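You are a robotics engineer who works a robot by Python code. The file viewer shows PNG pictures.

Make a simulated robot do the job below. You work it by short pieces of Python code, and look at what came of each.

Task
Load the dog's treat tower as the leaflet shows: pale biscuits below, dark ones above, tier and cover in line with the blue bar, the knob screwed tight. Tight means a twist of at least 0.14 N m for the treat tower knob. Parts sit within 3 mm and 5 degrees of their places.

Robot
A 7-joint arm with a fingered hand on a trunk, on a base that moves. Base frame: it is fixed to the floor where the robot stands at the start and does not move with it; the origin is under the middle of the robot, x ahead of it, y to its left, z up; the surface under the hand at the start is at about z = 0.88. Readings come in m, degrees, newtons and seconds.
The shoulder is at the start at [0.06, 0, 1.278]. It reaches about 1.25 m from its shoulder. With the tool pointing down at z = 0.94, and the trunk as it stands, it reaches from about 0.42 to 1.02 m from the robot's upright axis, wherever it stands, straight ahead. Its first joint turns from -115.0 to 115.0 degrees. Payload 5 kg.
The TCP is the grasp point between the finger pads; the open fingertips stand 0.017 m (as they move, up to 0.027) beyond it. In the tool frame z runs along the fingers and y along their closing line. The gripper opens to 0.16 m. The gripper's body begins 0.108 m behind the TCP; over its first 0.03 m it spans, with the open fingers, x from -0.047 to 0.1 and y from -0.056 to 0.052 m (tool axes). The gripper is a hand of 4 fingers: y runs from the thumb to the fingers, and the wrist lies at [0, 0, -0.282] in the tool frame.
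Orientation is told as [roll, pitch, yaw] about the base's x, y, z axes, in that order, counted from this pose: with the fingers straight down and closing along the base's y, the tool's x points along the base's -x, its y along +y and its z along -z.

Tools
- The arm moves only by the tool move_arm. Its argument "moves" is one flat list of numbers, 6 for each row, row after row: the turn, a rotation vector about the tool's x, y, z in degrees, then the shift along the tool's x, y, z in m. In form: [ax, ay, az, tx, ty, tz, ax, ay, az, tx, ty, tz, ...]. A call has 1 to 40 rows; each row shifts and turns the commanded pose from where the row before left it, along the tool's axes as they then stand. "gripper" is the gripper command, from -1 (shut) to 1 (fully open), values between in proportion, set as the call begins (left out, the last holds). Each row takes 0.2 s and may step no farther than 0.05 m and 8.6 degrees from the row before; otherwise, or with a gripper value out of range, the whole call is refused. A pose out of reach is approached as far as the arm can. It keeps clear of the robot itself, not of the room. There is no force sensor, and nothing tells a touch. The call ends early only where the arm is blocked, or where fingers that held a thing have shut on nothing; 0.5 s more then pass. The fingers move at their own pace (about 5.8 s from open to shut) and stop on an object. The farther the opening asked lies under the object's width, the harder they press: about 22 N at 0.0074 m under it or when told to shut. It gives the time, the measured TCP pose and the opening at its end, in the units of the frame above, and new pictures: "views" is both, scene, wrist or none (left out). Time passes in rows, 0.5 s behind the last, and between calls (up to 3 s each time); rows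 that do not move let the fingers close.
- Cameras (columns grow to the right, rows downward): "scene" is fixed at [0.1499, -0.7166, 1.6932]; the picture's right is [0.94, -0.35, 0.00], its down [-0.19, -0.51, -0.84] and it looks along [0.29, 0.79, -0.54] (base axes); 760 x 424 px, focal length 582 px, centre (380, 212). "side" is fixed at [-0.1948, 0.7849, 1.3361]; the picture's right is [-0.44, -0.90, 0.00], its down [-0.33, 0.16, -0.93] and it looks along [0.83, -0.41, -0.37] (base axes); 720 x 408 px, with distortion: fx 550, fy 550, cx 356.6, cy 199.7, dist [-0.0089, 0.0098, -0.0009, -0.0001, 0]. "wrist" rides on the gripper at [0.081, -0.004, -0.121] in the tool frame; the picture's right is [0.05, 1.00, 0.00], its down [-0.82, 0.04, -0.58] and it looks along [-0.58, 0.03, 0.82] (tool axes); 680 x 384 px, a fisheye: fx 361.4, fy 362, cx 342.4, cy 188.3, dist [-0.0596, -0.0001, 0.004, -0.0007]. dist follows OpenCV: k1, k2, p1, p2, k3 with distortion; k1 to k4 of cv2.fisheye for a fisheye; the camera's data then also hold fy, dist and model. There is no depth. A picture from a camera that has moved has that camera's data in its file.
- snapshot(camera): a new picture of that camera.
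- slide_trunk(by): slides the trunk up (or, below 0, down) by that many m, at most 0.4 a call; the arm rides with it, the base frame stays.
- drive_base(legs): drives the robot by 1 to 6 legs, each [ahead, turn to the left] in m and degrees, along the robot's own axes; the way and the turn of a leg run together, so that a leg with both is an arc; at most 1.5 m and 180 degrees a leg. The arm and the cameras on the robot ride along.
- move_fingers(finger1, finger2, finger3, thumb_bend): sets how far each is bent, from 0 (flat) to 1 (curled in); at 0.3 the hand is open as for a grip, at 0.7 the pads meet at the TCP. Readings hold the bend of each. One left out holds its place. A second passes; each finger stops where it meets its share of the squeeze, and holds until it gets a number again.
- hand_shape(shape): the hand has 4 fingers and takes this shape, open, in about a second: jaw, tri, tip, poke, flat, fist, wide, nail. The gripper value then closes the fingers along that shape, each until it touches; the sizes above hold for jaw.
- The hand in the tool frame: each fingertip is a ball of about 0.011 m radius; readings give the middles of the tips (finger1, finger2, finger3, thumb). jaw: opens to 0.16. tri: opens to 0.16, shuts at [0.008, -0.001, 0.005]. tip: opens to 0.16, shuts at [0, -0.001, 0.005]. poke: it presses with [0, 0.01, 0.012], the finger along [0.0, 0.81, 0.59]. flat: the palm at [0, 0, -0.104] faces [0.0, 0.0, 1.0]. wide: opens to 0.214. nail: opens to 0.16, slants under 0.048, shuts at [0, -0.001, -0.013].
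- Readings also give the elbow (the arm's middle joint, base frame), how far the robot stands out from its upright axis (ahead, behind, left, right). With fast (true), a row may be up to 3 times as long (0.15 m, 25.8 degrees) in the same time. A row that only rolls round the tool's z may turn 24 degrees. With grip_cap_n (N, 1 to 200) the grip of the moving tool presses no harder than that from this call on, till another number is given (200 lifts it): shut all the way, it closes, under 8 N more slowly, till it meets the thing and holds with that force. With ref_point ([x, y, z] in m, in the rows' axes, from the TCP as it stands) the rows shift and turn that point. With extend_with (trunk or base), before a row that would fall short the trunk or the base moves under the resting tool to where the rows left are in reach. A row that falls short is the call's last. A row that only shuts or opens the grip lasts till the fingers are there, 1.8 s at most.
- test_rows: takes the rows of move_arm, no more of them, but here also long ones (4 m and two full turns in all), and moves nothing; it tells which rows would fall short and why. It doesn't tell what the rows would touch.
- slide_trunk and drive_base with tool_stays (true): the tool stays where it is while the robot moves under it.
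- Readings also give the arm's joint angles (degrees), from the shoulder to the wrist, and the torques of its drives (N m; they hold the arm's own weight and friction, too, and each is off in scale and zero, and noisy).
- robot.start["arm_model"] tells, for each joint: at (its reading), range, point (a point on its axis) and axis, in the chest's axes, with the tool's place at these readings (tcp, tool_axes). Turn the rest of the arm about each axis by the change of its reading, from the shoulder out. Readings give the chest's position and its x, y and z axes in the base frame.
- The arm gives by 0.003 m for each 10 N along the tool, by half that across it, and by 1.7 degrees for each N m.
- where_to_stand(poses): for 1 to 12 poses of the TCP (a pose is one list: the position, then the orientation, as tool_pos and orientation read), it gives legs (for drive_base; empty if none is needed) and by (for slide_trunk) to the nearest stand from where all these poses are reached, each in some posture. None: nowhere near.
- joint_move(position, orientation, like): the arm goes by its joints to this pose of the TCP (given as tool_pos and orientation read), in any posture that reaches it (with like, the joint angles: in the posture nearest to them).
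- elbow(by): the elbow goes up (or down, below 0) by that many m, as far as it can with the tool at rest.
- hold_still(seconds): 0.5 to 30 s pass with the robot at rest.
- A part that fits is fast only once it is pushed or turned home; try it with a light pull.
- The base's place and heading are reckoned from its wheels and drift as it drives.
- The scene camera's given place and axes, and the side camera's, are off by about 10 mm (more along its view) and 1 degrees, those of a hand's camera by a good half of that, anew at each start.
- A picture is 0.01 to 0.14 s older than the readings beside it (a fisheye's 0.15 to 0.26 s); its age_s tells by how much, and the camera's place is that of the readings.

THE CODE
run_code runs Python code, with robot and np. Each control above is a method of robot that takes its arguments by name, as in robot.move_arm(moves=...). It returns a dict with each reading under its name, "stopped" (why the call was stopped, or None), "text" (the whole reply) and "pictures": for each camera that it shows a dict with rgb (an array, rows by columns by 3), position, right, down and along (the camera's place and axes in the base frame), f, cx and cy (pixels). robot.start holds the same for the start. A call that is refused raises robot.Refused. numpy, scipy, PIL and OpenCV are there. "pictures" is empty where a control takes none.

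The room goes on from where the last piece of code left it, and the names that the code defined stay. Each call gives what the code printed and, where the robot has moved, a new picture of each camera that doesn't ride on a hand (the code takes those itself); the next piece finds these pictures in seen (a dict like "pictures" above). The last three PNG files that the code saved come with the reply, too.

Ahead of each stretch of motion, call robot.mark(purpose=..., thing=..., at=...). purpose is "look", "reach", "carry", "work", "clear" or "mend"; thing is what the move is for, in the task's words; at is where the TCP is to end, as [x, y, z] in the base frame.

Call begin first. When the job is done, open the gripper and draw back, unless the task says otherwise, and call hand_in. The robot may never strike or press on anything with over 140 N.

Request:
begin()

```text
The code runs in /workdir/runs/start0.
time: 0.0
tool_pos: [0.5245, 0.412, 1.1988]
orientation: [0.0, 0.1, 0.0]
width: 0.1602
shape: jaw
bend: [0.3, 0.3, 0.3, 0.3]
fingertips: [[0.0298, 0.0898, 0.0068], [0.0001, 0.0904, 0.0069], [-0.0297, 0.0897, 0.0065], [-0.0001, -0.0925, 0.0041]]
joint angles: [-25.9, 23.1, 19.7, 104.9, -9.5, 53.6, -40.1]
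joint torques: [-1.14, -31.58, 4.37, -14.16, 0.36, -0.23, 0.13]
elbow: [0.2623, 0.1179, 1.7233]
trunk travel left (down, up): [-0.633, 0.357]
robot x, y, heading: [-0.0032, -0.0012, 0.1]
stands out: [0.591, 0.31, 0.516, 0.35]
chest position: [-0.0001, 0.0011, 1.2779]
chest axes: [[1.0, 0.0, -0.0001], [0.0, 1.0, -0.0002], [0.0001, 0.0002, 1.0]]
at 0 s; pictures: scene, side
```

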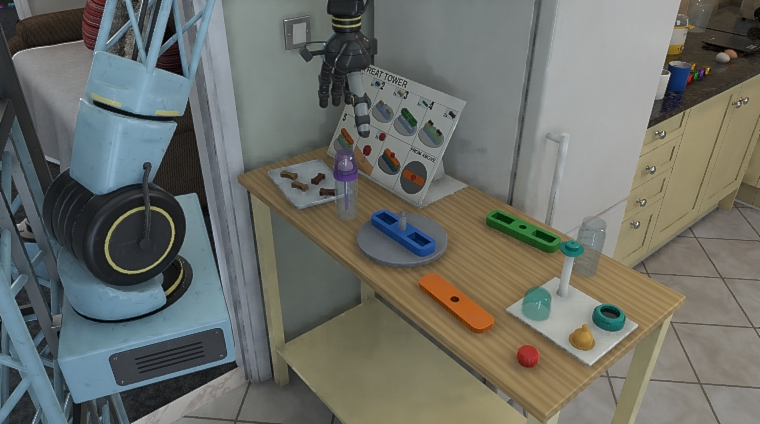

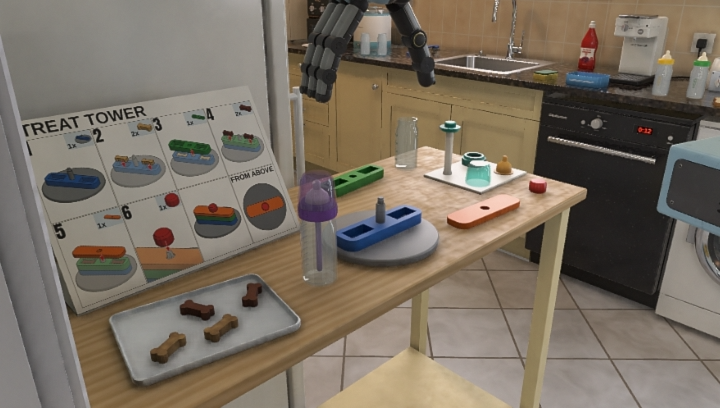

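```python
from PIL import Image
import cv2
print(robot.start.keys())
print(robot.start['arm_model'])
P={}
for c in ['scene','side','wrist']:
    r=robot.snapshot(camera=c)
    P[c]=r['pictures'][c]
    print({k:v for k,v in P[c].items() if k!='rgb'})
def crop(p,box,s,name):
    im=Image.fromarray(p['rgb'] if isinstance(p,dict) else p).crop(box)
    im=im.resize((int(im.width*s),int(im.height*s)),Image.BICUBIC); im.save(name)
crop(P['side'],(0,70,320,330),4,'a.png')
crop(P['scene'],(230,40,700,424),3,'b.png')
crop(P['wrist'],(0,0,680,384),2,'c.png')
```

```text
dict_keys(['stopped', 'text', 'time', 'tool_pos', 'orientation', 'width', 'shape', 'bend', 'fingertips', 'joint angles', 'joint torques', 'elbow', 'trunk travel left (down, up)', 'robot x, y, heading', 'stands out', 'chest position', 'chest axes', 'pictures', 'arm_model'])
{'at': [-25.93, 23.09, 19.73, 104.93, -9.51, 53.58, -40.14], 'range': [[-112.0, 112.0], [-18.0, 155.0], [-147.0, 147.0], [2.0, 147.0], [-164.0, 164.0], [-115.0, 115.0], [-172.0, 172.0]], 'point': [[0.0599, -0.0003, -0.0999], [0.0599, -0.0003, 0.0001], [0.1127, 0.0254, 0.1379], [0.2632, 0.1147, 0.4434], [0.3615, 0.2202, 0.3902], [0.5241, 0.4129, 0.2042], [0.5241, 0.4129, 0.1342]], 'axis': [[0.0001, 0.0002, -1.0], [-0.4373, 0.8993, 0.0002], [0.3526, 0.1713, 0.92], [-0.6909, 0.7107, 0.1325], [0.5189, 0.6152, -0.5935], [-0.7646, 0.6445, -0.0005], [0.0006, -0.0001, -1.0]], 'slides': [False, False, False, False, False, False, False], 'tcp': [0.5242, 0.4129, -0.0775], 'tool_axes': [[-1.0, -0.0002, -0.0006], [-0.0002, 1.0, -0.0001], [0.0006, -0.0001, -1.0]]}
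{'position': array([ 0.1499, -0.7166,  1.6932]), 'right': array([ 0.9362, -0.3516,  0.    ]), 'down': array([-0.1914, -0.5095, -0.8389]), 'along': array([ 0.2949,  0.7854, -0.5443]), 'f': 582.5, 'cx': 380.0, 'cy': 212.0, 'age_s': 0.083}
{'position': array([-0.1948,  0.7849,  1.3361]), 'right': array([-0.4394, -0.8983,  0.    ]), 'down': array([-0.3315,  0.1622, -0.9294]), 'along': array([ 0.8349, -0.4084, -0.3691]), 'f': 550.0, 'cx': 356.6, 'cy': 199.7, 'fy': 550.0, 'dist': array([-0.0089,  0.0098, -0.0009, -0.0001,  0.    ]), 'model': 'radial', 'age_s': 0.099}
{'position': array([0.4439, 0.4095, 1.3211]), 'right': array([-5.050e-02,  9.988e-01, -5.000e-04]), 'down': array([0.8149, 0.0415, 0.578 ]), 'along': array([ 0.5772,  0.0288, -0.816 ]), 'f': 361.4, 'cx': 342.4, 'cy': 188.3, 'fy': 362.0, 'dist': array([-0.0596, -0.0001,  0.004 , -0.0007]), 'model': 'fisheye', 'age_s': 0.246}
at 0 s; pictures: a.png, b.png, c.png
```

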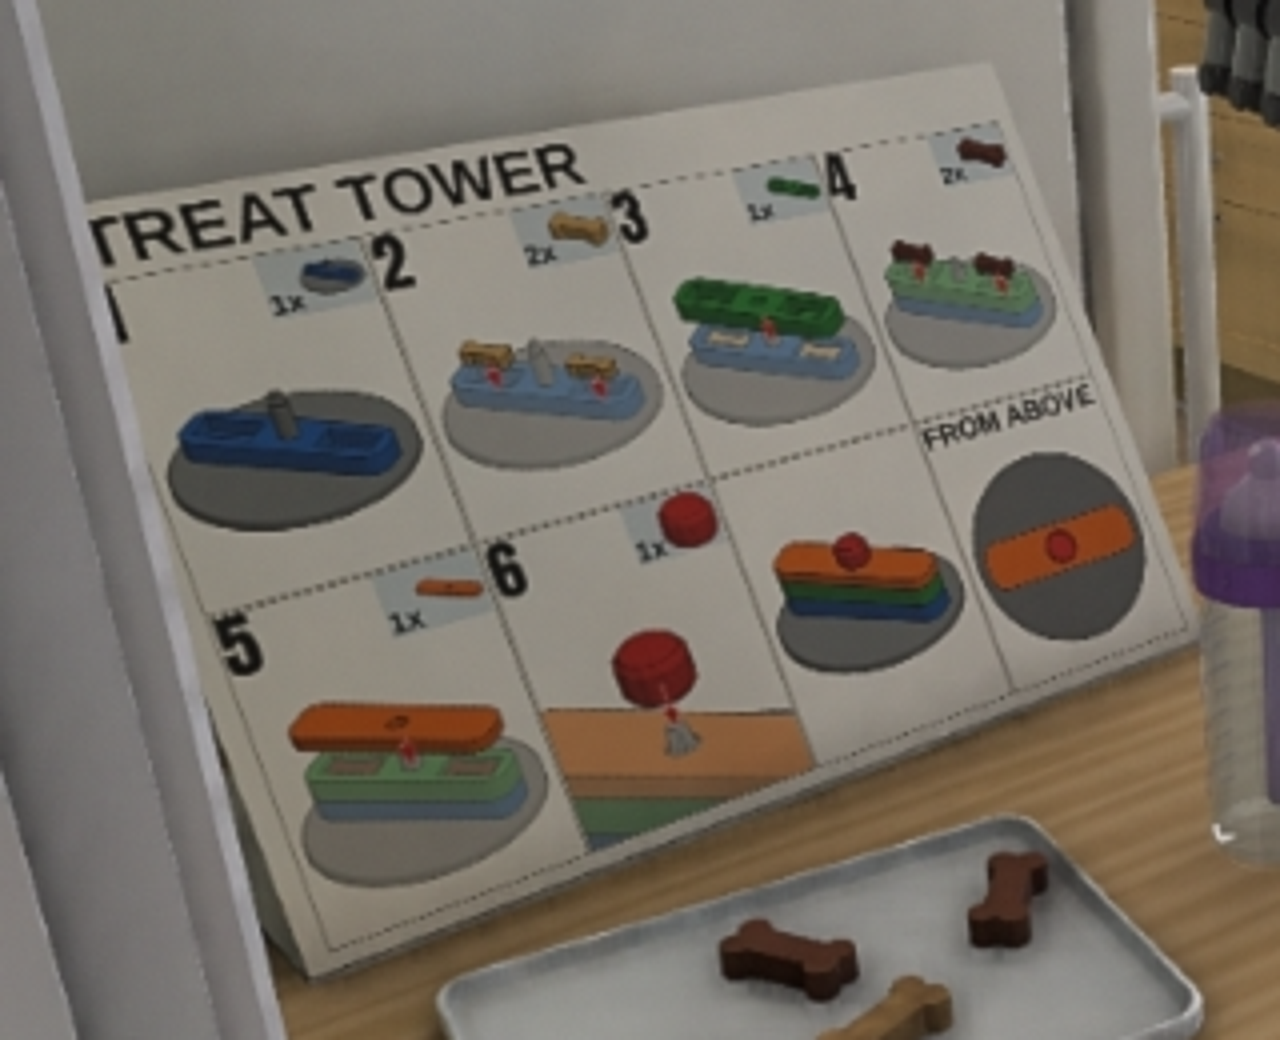

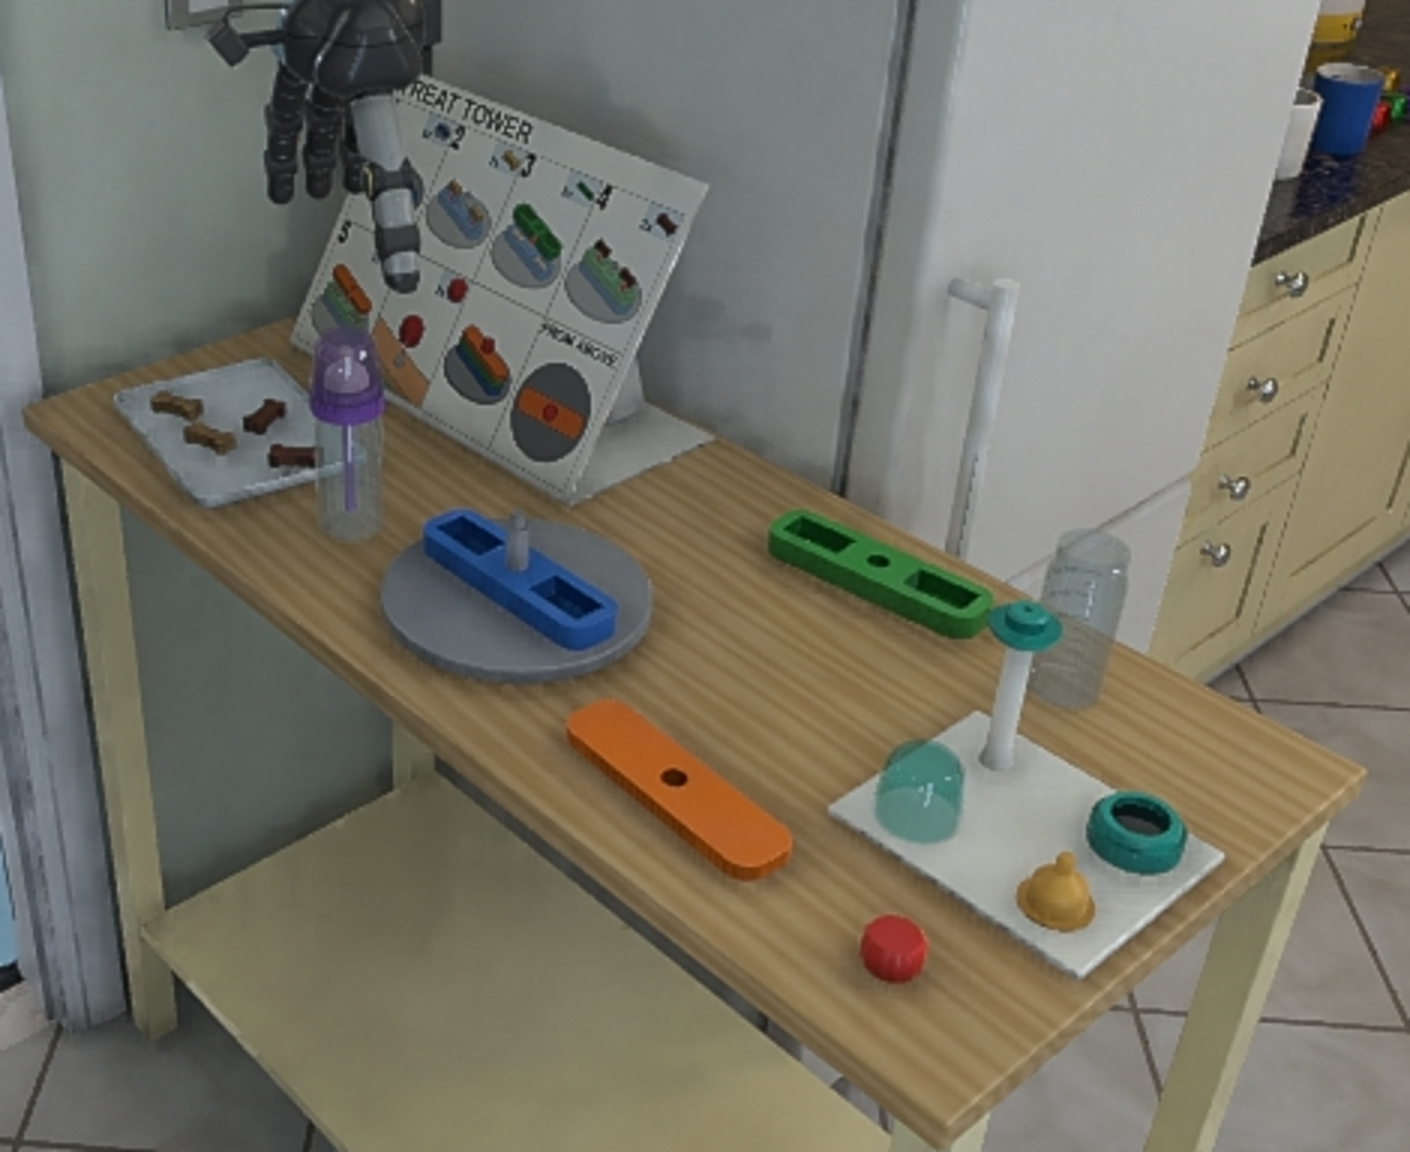

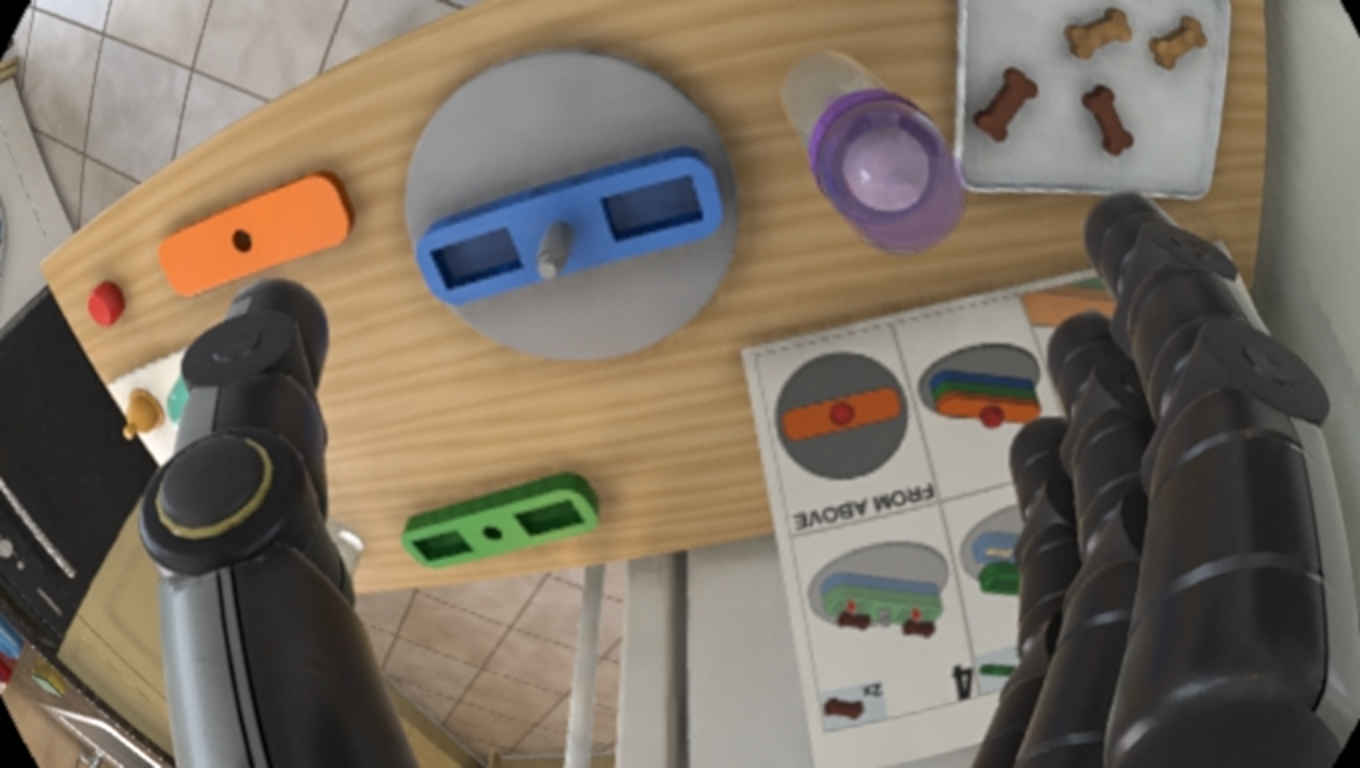

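```python
from scipy.spatial.transform import Rotation as Rot
from scipy.optimize import least_squares
from PIL import ImageDraw
def snap(c,n=4):
    ps=[robot.snapshot(camera=c)['pictures'][c] for i in range(n)]
    p=dict(ps[-1]); p['rgb']=np.mean([q['rgb'].astype(float) for q in ps],0).round().astype(np.uint8); p['cam']=c
    return p
for c in P: P[c]=snap(c,6)
P0=dict(P)
def gcrop(p,box,s,name=None,step=10,pts=None,lines=None,gain=1):
    a=p['rgb'] if isinstance(p,dict) else p
    if gain!=1: a=(255*(a/255.)**(1/gain)).astype(np.uint8)
    im=Image.fromarray(a).crop(box)
    im=im.resize((int(im.width*s),int(im.height*s)),Image.BICUBIC)
    d=ImageDraw.Draw(im)
    T=lambda u,v:((u-box[0]+.5)*s,(v-box[1]+.5)*s)
    for u in range((box[0]//step+1)*step,box[2],step):
        x=T(u,0)[0]; d.line([x,0,x,6],fill=(255,255,0)); d.text((x-8,7),str(u),fill=(255,255,0))
        for v in range((box[1]//step+1)*step,box[3],step):
            x,y=T(u,v); d.rectangle([x-.5,y-.5,x+.5,y+.5],fill=(255,255,0))
    for v in range((box[1]//step+1)*step,box[3],step):
        y=T(0,v)[1]; d.line([0,y,6,y],fill=(255,255,0)); d.text((8,y-5),str(v),fill=(255,255,0))
    if pts is not None:
        for q in pts:
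            x,y=T(*q); d.line([x-4,y,x+4,y],fill=(255,0,255)); d.line([x,y-4,x,y+4],fill=(255,0,255))
    if lines is not None:
        for L in lines: d.line([T(*q) for q in L],fill=(0,255,255))
    if name: im.save(name)
    return im
gcrop(P['side'],(280,100,600,290),4.5,'a.png',20)
gcrop(P['side'],(100,260,320,400),6,'b.png')
gcrop(P['scene'],(260,140,460,280),7,'c.png')
```

```text
at 0 s; pictures: a.png, b.png, c.png
```

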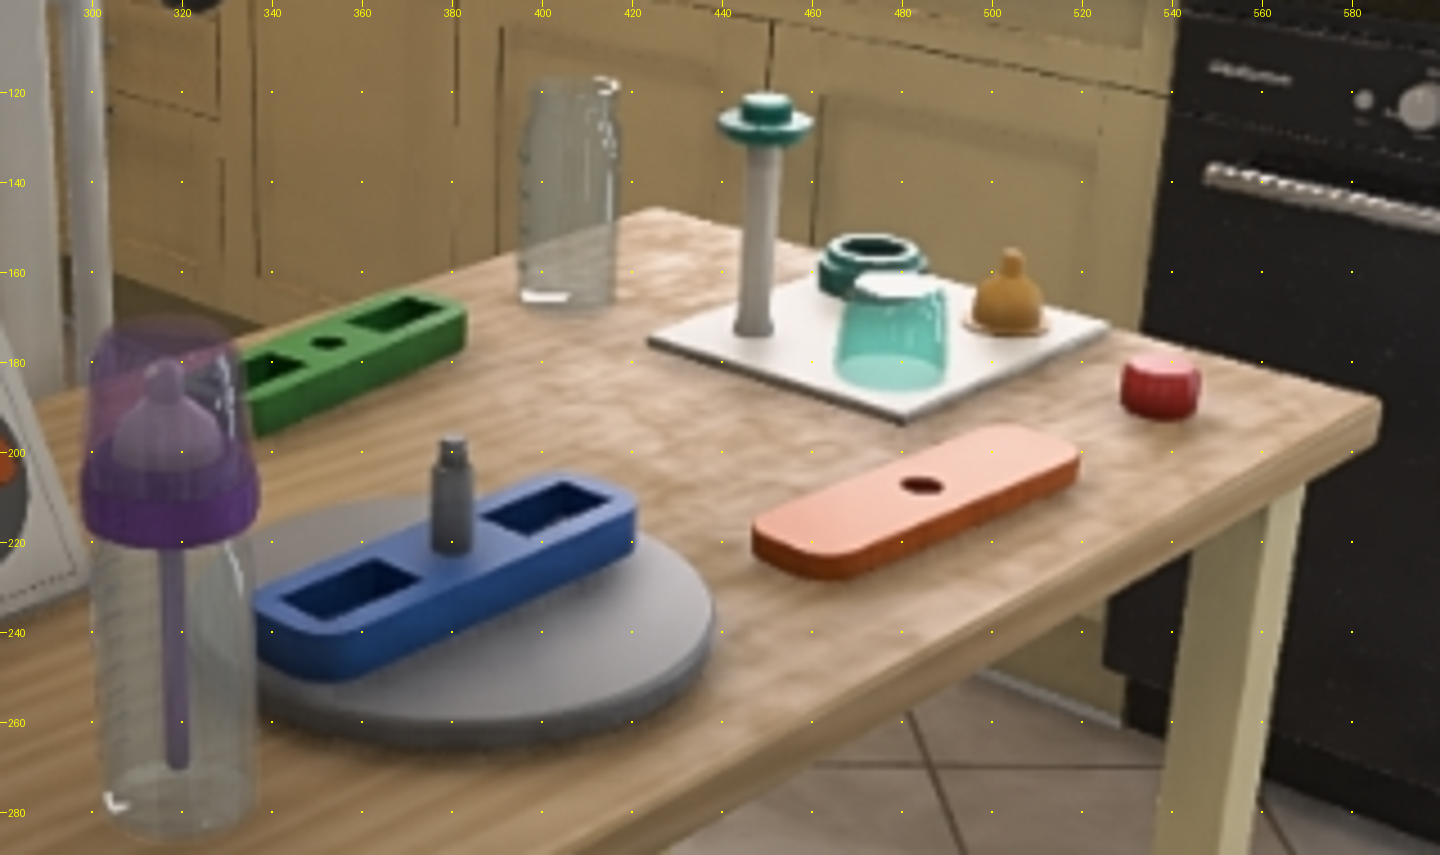

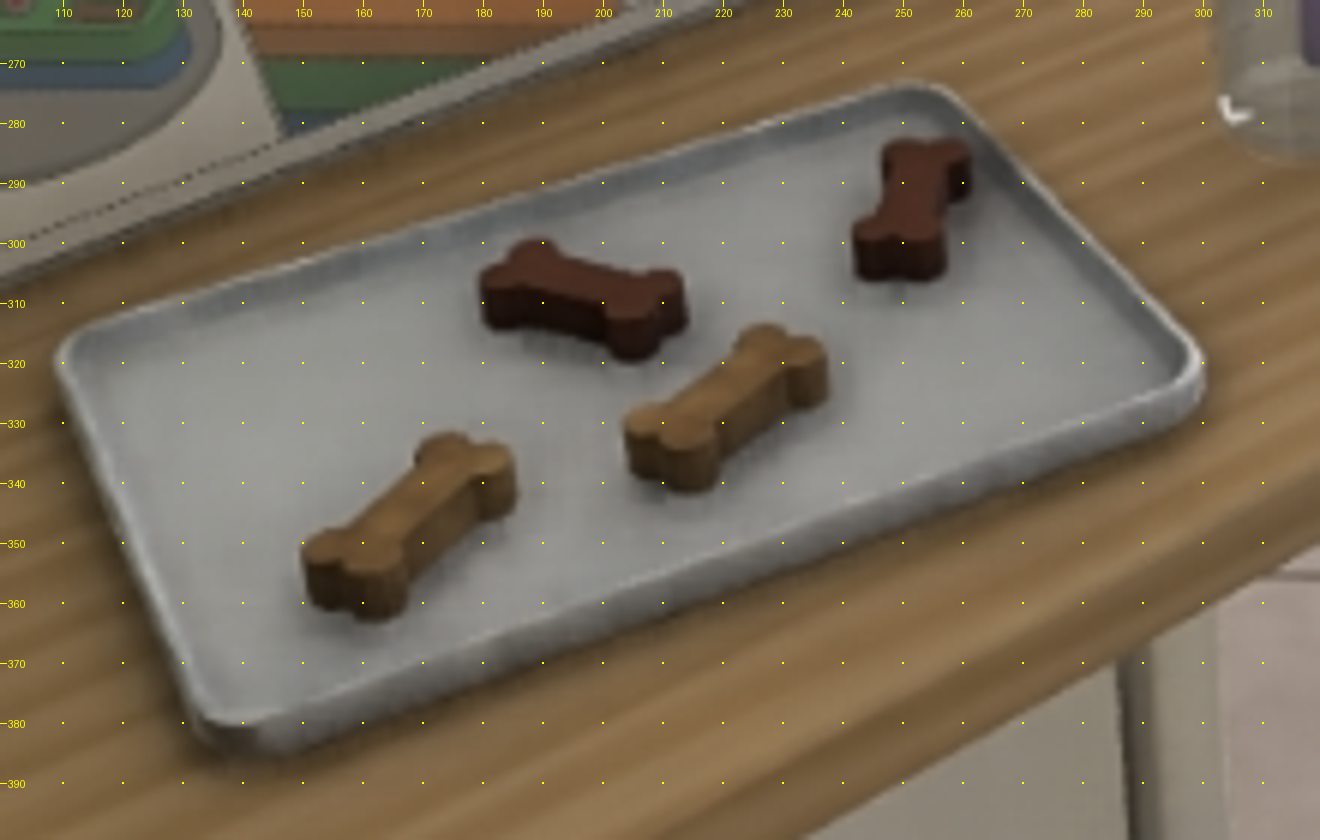

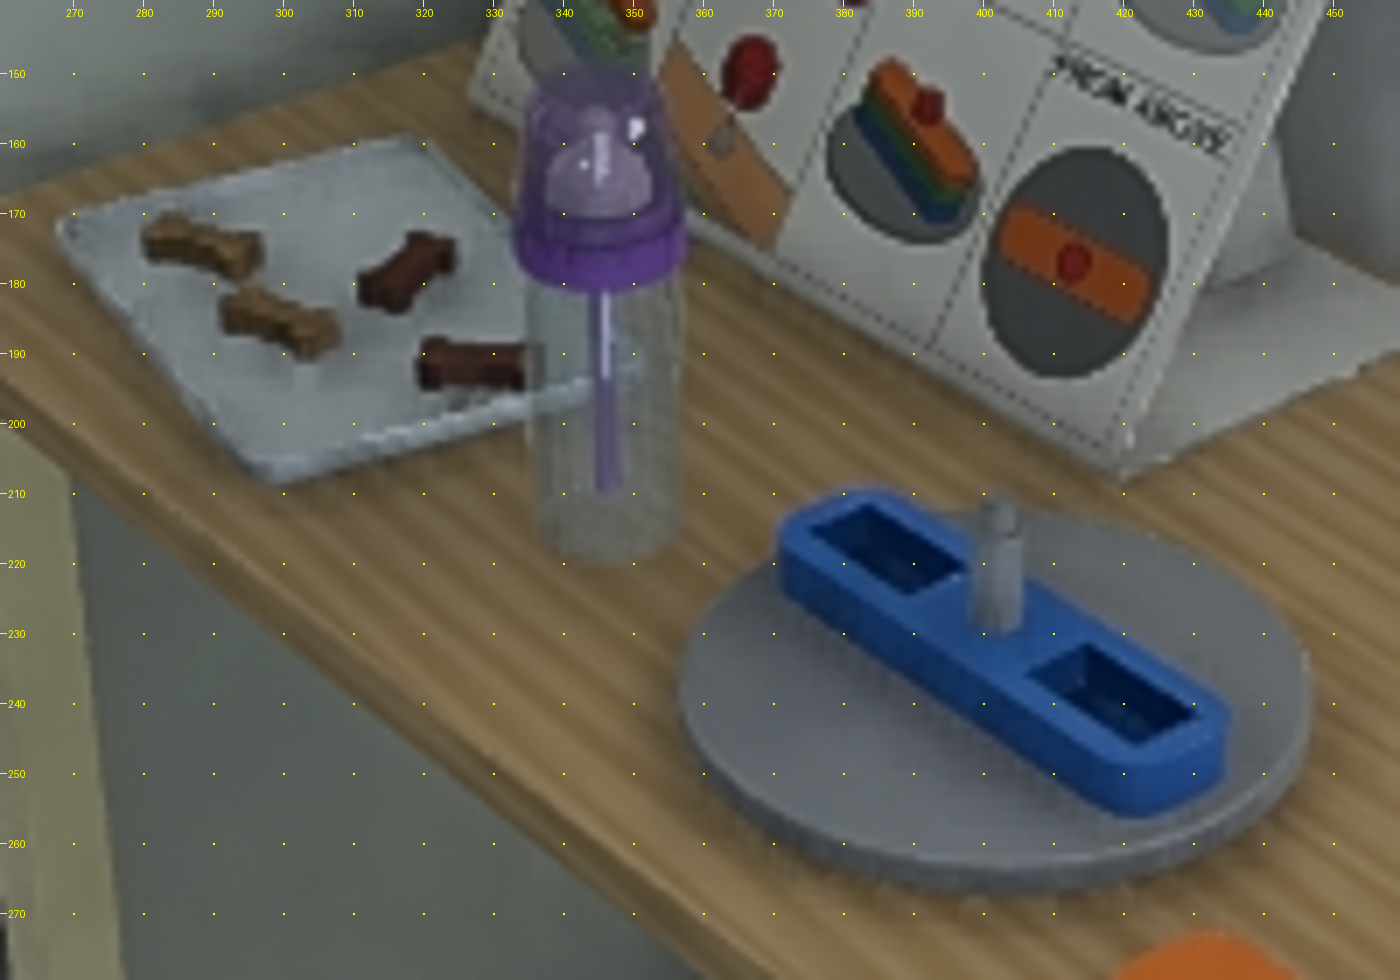

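```python
gcrop(P['scene'],(410,195,700,424),5,'a.png',10)
gcrop(P['wrist'],(190,10,390,300),4.5,'b.png')
gcrop(P['wrist'],(460,0,640,140),7,'c.png')
```

```text
at 0 s; pictures: a.png, b.png, c.png
```

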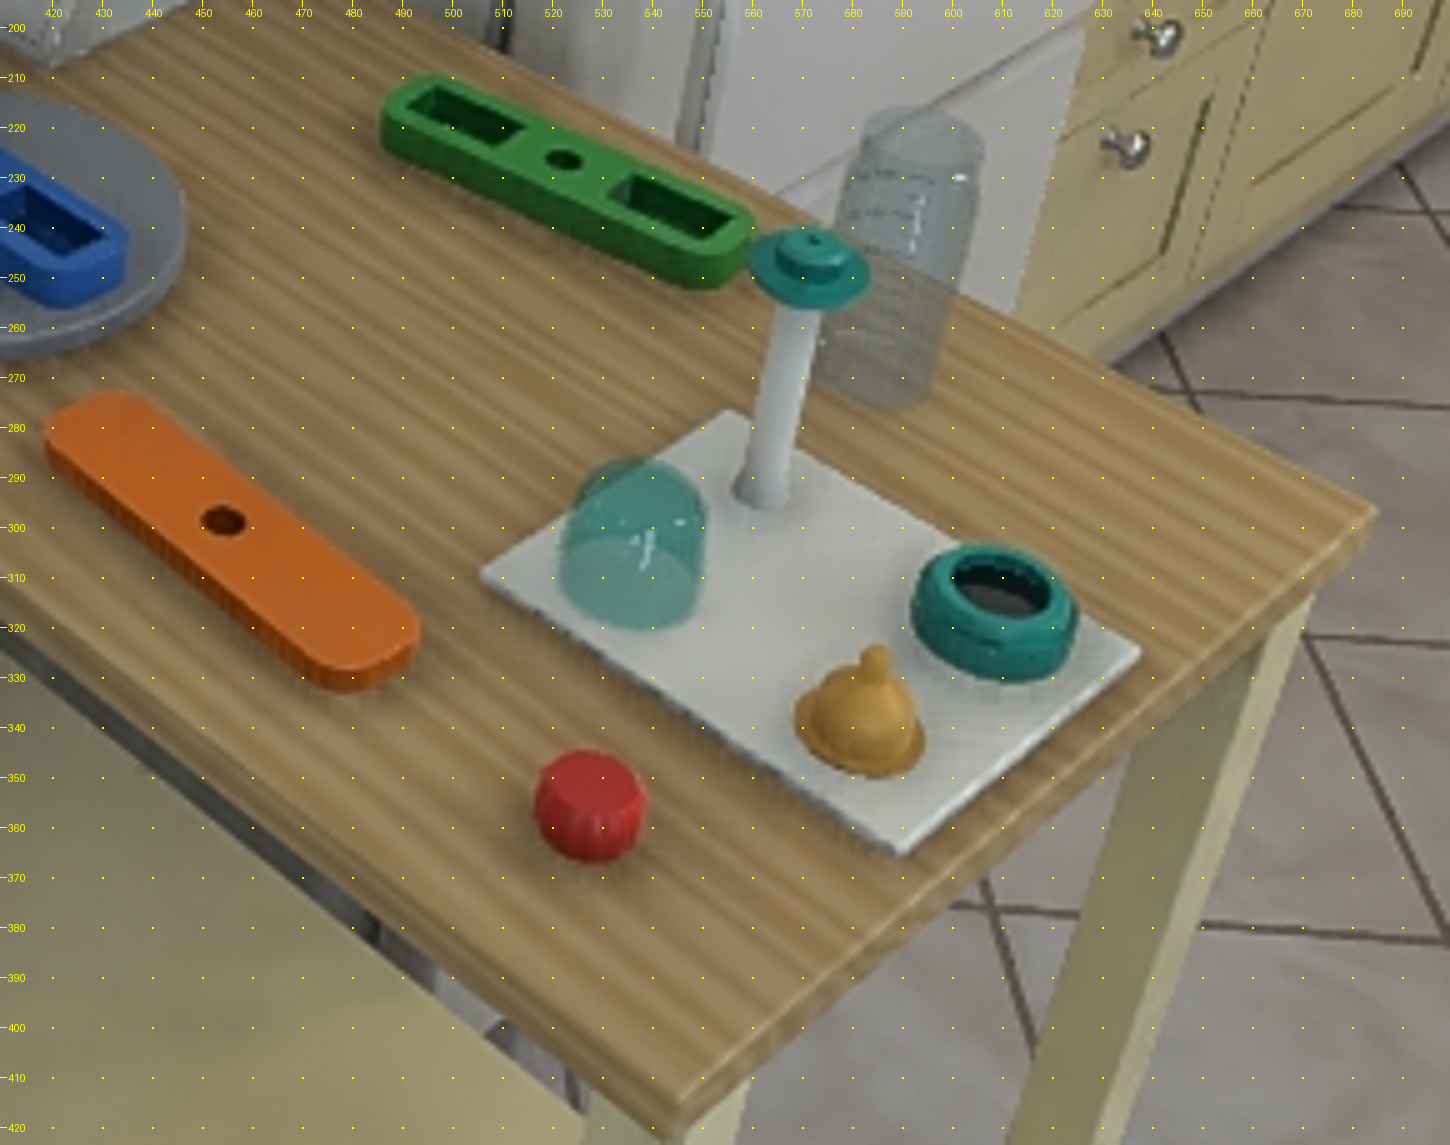

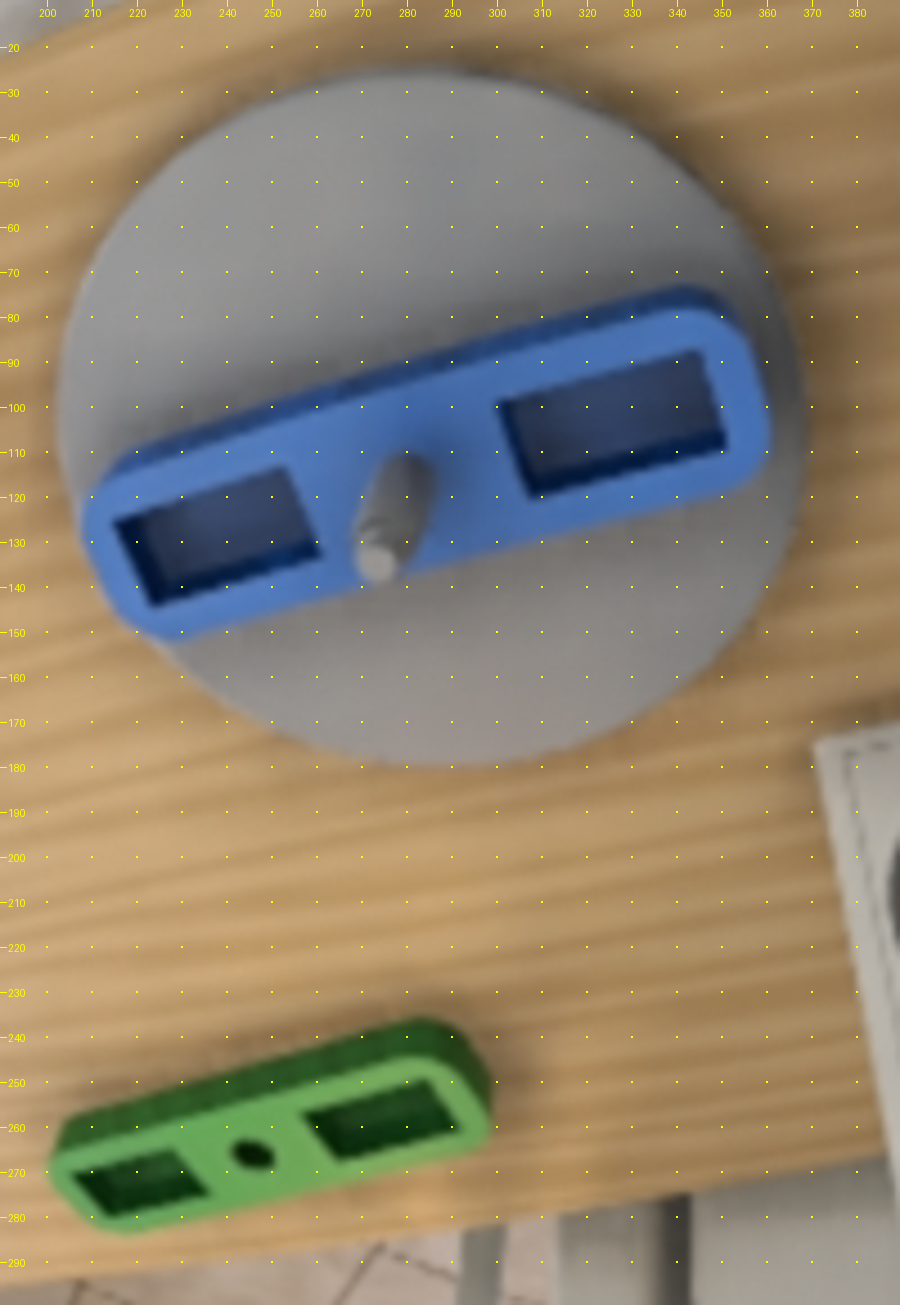

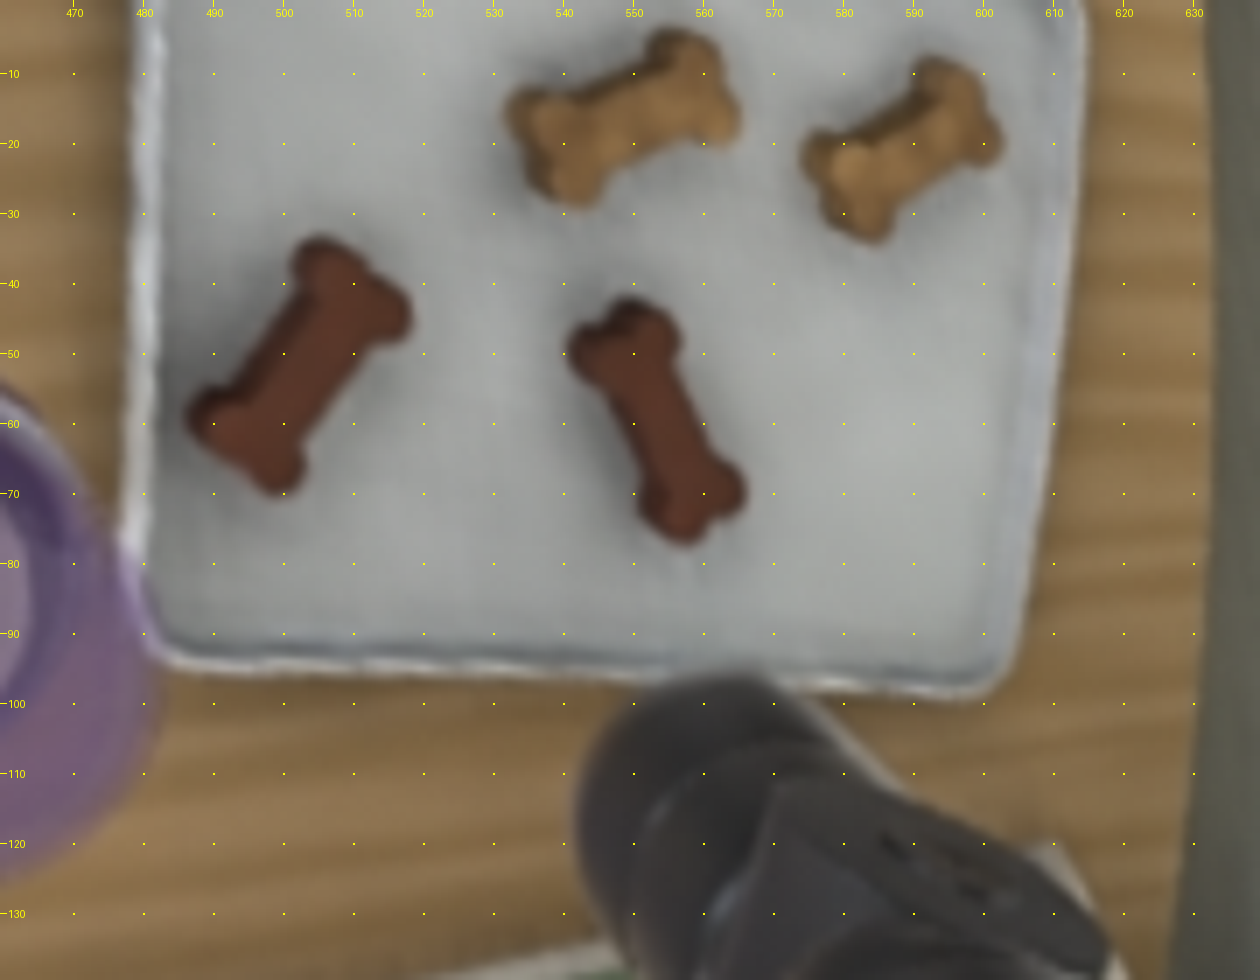

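```python
R0=np.diag([-1.,1,-1])
def Rof(o): return Rot.from_euler('xyz',o,degrees=True).as_matrix()@R0
def oof(R): return Rot.from_matrix(R@R0.T).as_euler('xyz',degrees=True)
def camRT(p,d=None):
    R=np.array([p['right'],p['down'],p['along']],float).T
    U,_,Vt=np.linalg.svd(R); R=U@Vt
    t=np.array(p['position'],float)
    if d is None: d=CAL[p['cam']]
    return R@Rot.from_rotvec(d[:3]).as_matrix(), t+R@d[3:6]
def proj(p,X,d=None):
    R,t=camRT(p,d); X=np.asarray(X,float); q=(np.atleast_2d(X)-t)@R
    m=p.get('model')
    if m=='fisheye':
        r=np.hypot(q[:,0],q[:,1]); th=np.arctan2(r,q[:,2]); k=p['dist']
        td=th*(1+k[0]*th**2+k[1]*th**4+k[2]*th**6+k[3]*th**8); x=q[:,0]/r*td; y=q[:,1]/r*td
    else:
        x=q[:,0]/q[:,2]; y=q[:,1]/q[:,2]
        if m=='radial':
            k1,k2,p1,p2,k3=p['dist']; r2=x*x+y*y; g=1+k1*r2+k2*r2**2+k3*r2**3
            x,y=x*g+2*p1*x*y+p2*(r2+2*x*x), y*g+p1*(r2+2*y*y)+2*p2*x*y
    o=np.c_[p['f']*x+p['cx'],p.get('fy',p['f'])*y+p['cy']]
    return o[0] if X.ndim==1 else o
def ray(p,uv,d=None):
    R,t=camRT(p,d); K=np.array([[p['f'],0,p['cx']],[0,p.get('fy',p['f']),p['cy']],[0,0,1.]])
    u=np.array(uv,float).reshape(-1,1,2); m=p.get('model')
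    if m=='fisheye': n=cv2.fisheye.undistortPoints(u,K,np.array(p['dist'],float))
    else: n=cv2.undistortPoints(u,K,np.array(p.get('dist',np.zeros(5)),float))
    v=np.c_[n.reshape(-1,2),np.ones(len(u))]@R.T; v/=np.linalg.norm(v,axis=1)[:,None]
    return t,v
def onz(p,uv,z):
    t,v=ray(p,uv); o=t+v*((z-t[2])/v[:,2])[:,None]
    return o[0] if np.ndim(uv)==1 else o
def tri(obs):
    A=np.zeros((3,3));b=np.zeros(3)
    for p,uv in obs:
        t,v=ray(p,uv); v=v[0]; M=np.eye(3)-np.outer(v,v); A+=M; b+=M@t
    return np.linalg.solve(A,b)
CAL={c:np.zeros(6) for c in P}
def px(b,s): return lambda x,y:(b[0]+x/s-.5,b[1]+y/s-.5)
sa=px((280,100),4.5); sb=px((100,260),6); cc=px((260,140),7); ca=px((410,195),5); wb=px((190,10),4.5); wc=px((460,0),7); w2=px((0,0),2); s4=px((0,70),4); c3=px((230,40),3)
S,C,W=P0['side'],P0['scene'],P0['wrist']
OBS={
'post':[(S,sa(453,441)),(C,cc(1001,500)),(W,wb(377,564))],
'bP--':[(S,sa(421,578)),(C,cc(909,597)),(W,wb(497,402))],
'bP-+':[(S,sa(326,620)),(C,cc(808,530)),(W,wb(701,349))],
'bP++':[(S,sa(280,600)),(C,cc(872,502)),(W,wb(728,447))],
'bP+-':[(S,sa(376,558)),(C,cc(970,568)),(W,wb(530,499))],
'bM--':[(S,sa(610,497)),(C,cc(1137,746)),(W,wb(113,521))],
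'bM-+':[(S,sa(524,535)),(C,cc(1026,673)),(W,wb(286,465))],
'bM++':[(S,sa(480,516)),(C,cc(1088,643)),(W,wb(323,556))],
'bM+-':[(S,sa(565,481)),(C,cc(1201,713)),(W,wb(151,608))],
'gh':[(S,sa(327,343)),(C,ca(563,160)),(W,wb(252,1154))],
'gP--':[(C,ca(494,147)),(W,wb(300,1112))],
'gP-+':[(C,ca(405,107)),(W,wb(428,1079))],
'gP++':[(C,ca(438,85)),(W,wb(463,1130))],
'gP+-':[(C,ca(527,125)),(W,wb(339,1163))],
'gM--':[(S,sa(444,307)),(C,ca(704,240)),(W,wb(70,1176))],
'gM-+':[(S,sa(381,332)),(C,ca(608,195)),(W,wb(175,1148))],
'gM++':[(S,sa(348,317)),(C,ca(638,173)),(W,wb(212,1195))],
'gM+-':[(S,sa(409,294)),(C,ca(737,216)),(W,wb(107,1219))],
'oh':[(S,sa(922,485)),(C,ca(224,521)),(W,w2(241.5,241))],
'knob':[(S,sa(1162,363)),(C,ca(592,781))],
'wb1':[(S,sa(648,340)),(C,ca(729,408))],
'wb2':[(S,sa(903,415)),(C,ca(480,573))],
'wb3':[(S,sa(1110,324)),(C,ca(901,848)),(W,w2(108,385))],
'tc1':[(S,sa(657,206)),(C,ca(1379,510))],
'tc2':[(S,sa(1382,399)),(C,ca(681,1103)),(W,w2(41,264))],
'teal':[(S,sa(767,99)),(C,ca(814,241))],
'pale1':[(S,sb(410,502)),(C,cc(203,238)),(W,wc(912,154))],
'pale2':[(S,sb(727,387)),(C,cc(280,315)),(W,wc(634,124))],
'dark1':[(S,sb(582,279)),(C,cc(407,264)),(W,wc(665,427))],
'dark2':[(S,sb(912,190)),(W,wc(306,372))],
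'lf_br':[(S,s4(1199,640)),(C,cc(1122,470)),(W,w2(742,351))],
'lf_knob':[(S,s4(1061,546)),(C,cc(1073,263)),(W,w2(842,413))],
'lf_tr':[(S,s4(992,63)),(C,c3(709,184))],
'lf_bl':[(S,s4(310,976)),(C,cc(468,97))],
'bottle':[(S,sa(165,362)),(C,cc(598,108))],
}
def bundle(OBS,fixed=[],verbose=True,extra=None):
    names=list(OBS); X0=np.array([tri(OBS[n]) for n in names])
    cams=['scene','side','wrist']
    def res(x):
        D={c:x[6*i:6*i+6] for i,c in enumerate(cams)}; X=dict(zip(names,x[18:].reshape(-1,3))); r=[]
        for n in names:
            for p,uv in OBS[n]: r+=list((proj(p,X[n],D[p['cam']])-uv)/0.5)
        for p,uv,Y,s in fixed: r+=list((proj(p,Y,D[p['cam']])-uv)/s)
        for c in cams:
            k=0.55 if c=='wrist' else 1
            r+=list(D[c][:3]/np.radians(.6*k))+list(D[c][3:]/(np.array([.006,.006,.01])*k))
        for pre in ['b','g']:
            z=np.array([X[n][2] for n in names if n[0]==pre and n[1] in 'PM']); r+=list((z-z.mean())/0.0003)
        z=np.array([X[n][2] for n in ['tc1','tc2']]); r+=list((z-z.mean())/0.001)
        z=np.array([X[n][2] for n in ['pale1','pale2','dark1','dark2']]); r+=list((z-z.mean())/0.0003)
        if extra: r+=list(extra(X,D))
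        return np.array(r)
    s=least_squares(res,np.r_[np.concatenate([CAL[c] for c in cams]),X0.ravel()],loss='soft_l1',f_scale=2,x_scale=0.001)
    for i,c in enumerate(cams): CAL[c]=s.x[6*i:6*i+6].copy(); print(c,np.degrees(CAL[c][:3]).round(2),(CAL[c][3:]*1000).round(1))
    X=dict(zip(names,s.x[18:].reshape(-1,3)))
    if verbose:
        for n in names: print(n,X[n].round(4),[round(float(np.linalg.norm(proj(p,X[n])-uv)),1) for p,uv in OBS[n]])
    return X
X=bundle(OBS)
st=robot.start
tips=np.array(st['tool_pos'])+np.array(st['fingertips'])@Rof(st['orientation']).T
def ball(p,c,r):
    R,t=camRT(p); v=c-t; v/=np.linalg.norm(v); a=np.cross(v,[0.3,0.5,1]); a/=np.linalg.norm(a); b=np.cross(v,a)
    th=np.linspace(0,2*np.pi,40)[:,None]
    return proj(p,c+r*(np.cos(th)*a+np.sin(th)*b))
gcrop(S,(280,0,460,120),7,'a.png',lines=[ball(S,t,.011) for t in tips],gain=1.5)
gcrop(C,(290,20,400,150),7,'b.png',lines=[ball(C,t,.011) for t in tips],gain=1.5)
gcrop(W,(0,0,680,384),2,'c.png',step=50,lines=[ball(W,t,.011) for t in tips],gain=1.5)
```

```text
scene [0.95 0.68 0.28] [1.4 1.7 1.3]
side [-0.6  -0.41 -0.12] [ 1.4 -7.2 -6. ]
wrist [ 0.03 -0.02  0.06] [ 0.8 -1.   3.1]
post [0.6237 0.3433 0.9685] [0.4, 0.3, 0.2]
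bP-- [0.5997 0.3682 0.9213] [0.6, 0.4, 0.4]
bP-+ [0.5825 0.4201 0.9214] [0.3, 0.2, 0.2]
bP++ [0.6096 0.4285 0.9213] [1.0, 0.4, 0.4]
bP+- [0.627  0.3767 0.9213] [0.4, 0.1, 0.3]
bM-- [0.6359 0.2579 0.9214] [0.7, 0.1, 0.4]
bM-+ [0.6188 0.3103 0.9213] [0.5, 0.2, 0.3]
bM++ [0.6458 0.3187 0.9214] [0.5, 0.1, 0.3]
bM+- [0.6632 0.2661 0.9214] [0.3, 0.4, 0.2]
gh [0.9095 0.2646 0.9058] [0.3, 0.2, 0.3]
gP-- [0.8838 0.2866 0.9058] [0.1, 0.1]
gP-+ [0.8623 0.3365 0.9057] [0.4, 0.2]
gP++ [0.8884 0.3481 0.9057] [0.3, 0.2]
gP+- [0.9108 0.2989 0.9058] [0.2, 0.2]
gM-- [0.9336 0.1823 0.9058] [0.4, 0.2, 0.4]
gM-+ [0.9119 0.2317 0.9057] [0.3, 0.4, 0.5]
gM++ [0.9371 0.242  0.9058] [1.1, 0.1, 0.6]
gM+- [0.9593 0.1925 0.9059] [0.4, 0.3, 0.2]
oh [0.634  0.0914 0.8986] [0.3, 0.2, 0.3]
knob [ 0.6855 -0.0981  0.91  ] [0.2, 0.1]
wb1 [0.8805 0.0861 0.8901] [0.7, 0.6]
wb2 [0.7222 0.0337 0.8907] [0.4, 0.4]
wb3 [ 0.7838 -0.1536  0.892 ] [0.1, 0.1, 0.1]
tc1 [ 1.1051 -0.0634  0.8837] [0.4, 0.3]
tc2 [ 0.6474 -0.2145  0.8837] [0.4, 0.2, 0.5]
teal [0.8579 0.0327 1.0222] [0.0, 0.0]
pale1 [0.4442 0.7508 0.8989] [0.2, 0.1, 0.1]
pale2 [0.4578 0.6789 0.8989] [0.2, 0.4, 0.3]
dark1 [0.5165 0.7003 0.8989] [0.3, 0.3, 0.2]
dark2 [0.522  0.6171 0.8989] [0.1, 0.1]
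lf_br [0.726  0.4651 0.8851] [0.4, 1.2, 0.5]
lf_knob [0.7334 0.5294 0.9434] [0.0, 0.1, 0.1]
lf_tr [0.8652 0.5109 1.1458] [0.2, 0.3]
lf_bl [0.5896 0.8594 0.888 ] [0.1, 0.3]
bottle [0.5359 0.5011 1.0566] [0.2, 0.3]
at 0 s; pictures: a.png, b.png, c.png
```

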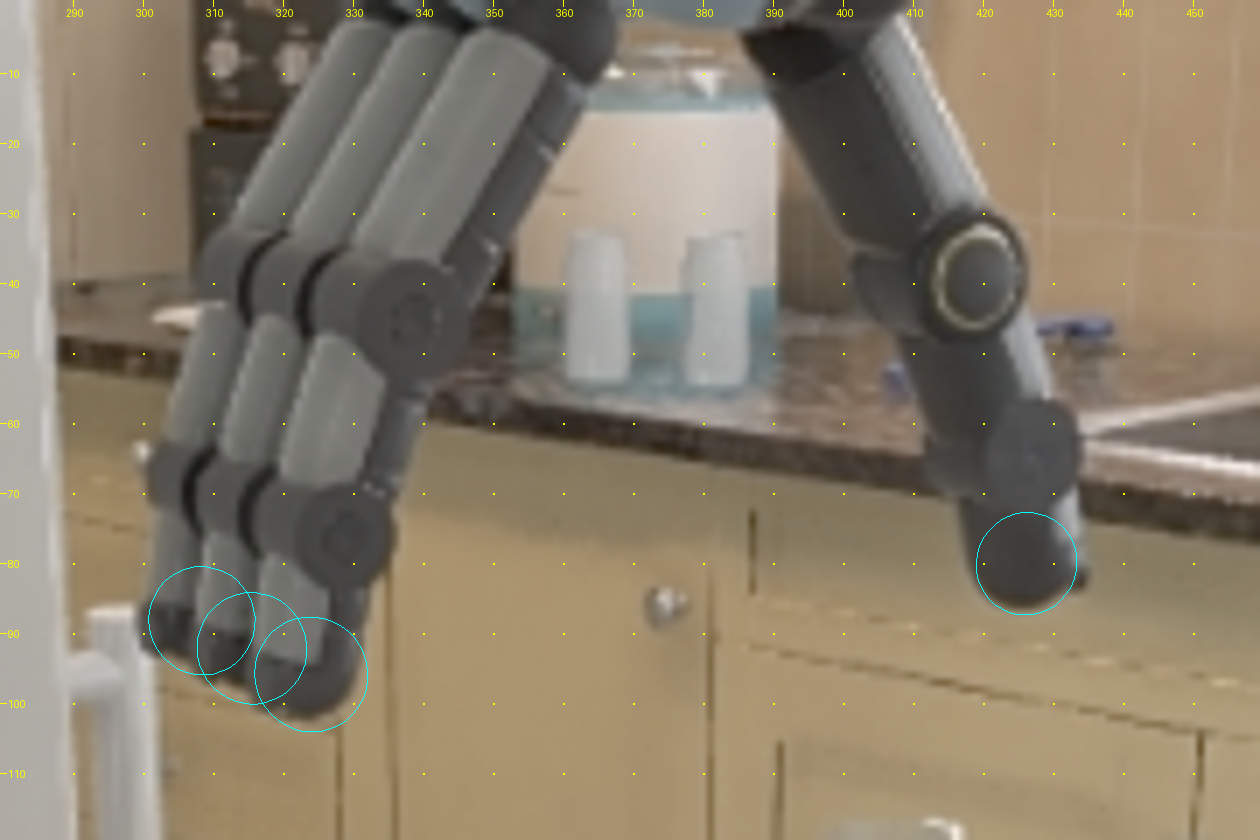

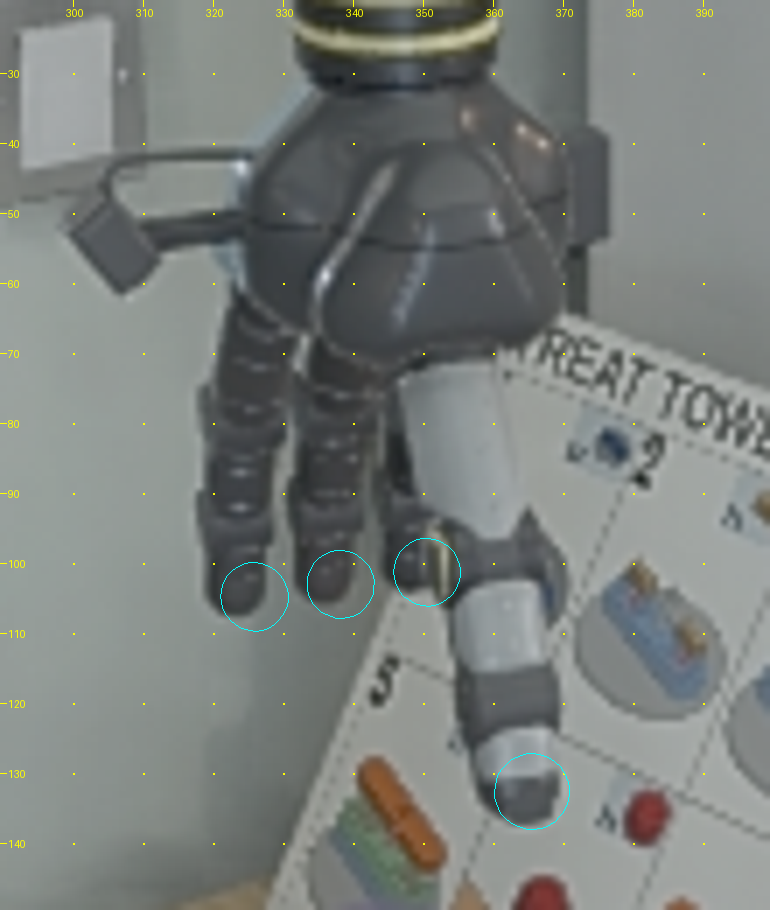

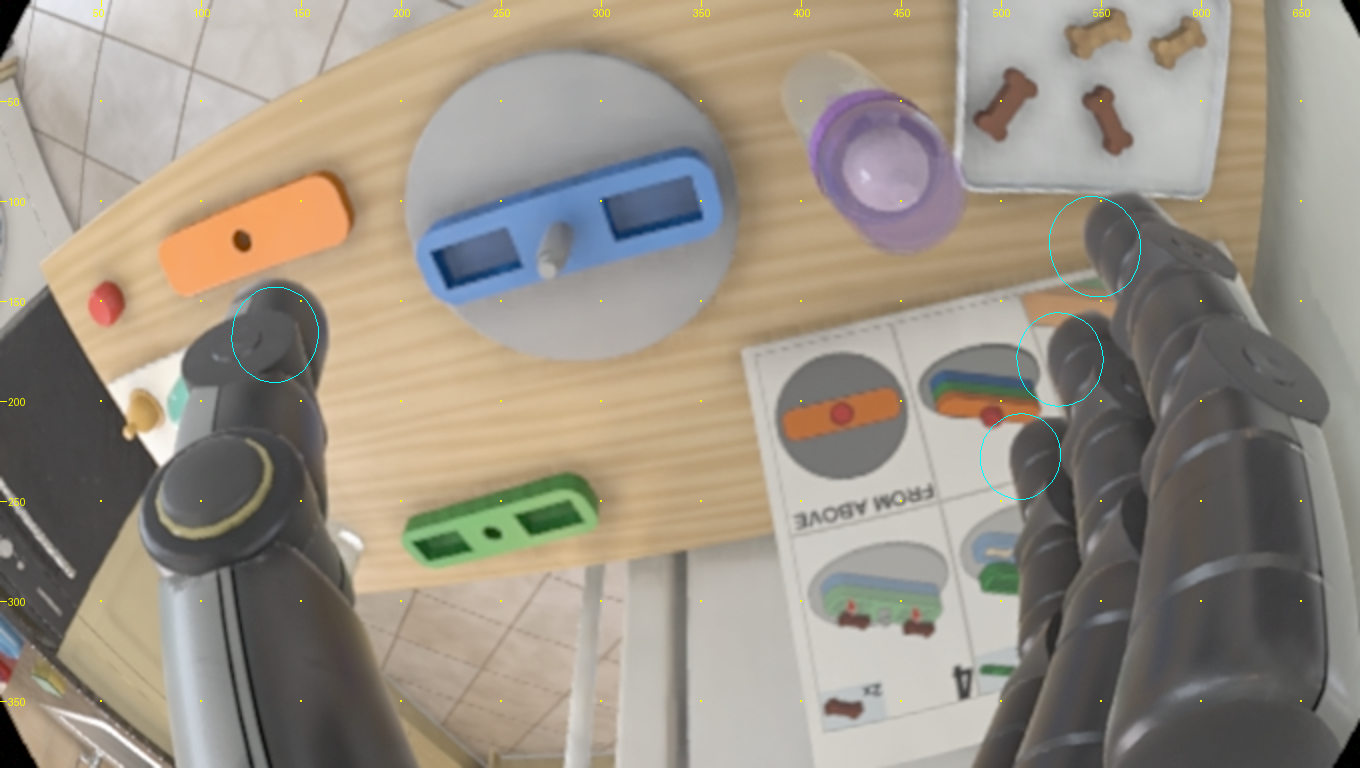

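```python
gcrop(W,(490,85,630,265),6,'a.png',gain=1.6)
gcrop(W,(80,125,190,215),8,'b.png',gain=1.6)
gcrop(W,(0,70,200,240),6,'c.png',gain=1)
```

```text
at 0 s; pictures: a.png, b.png, c.png
```

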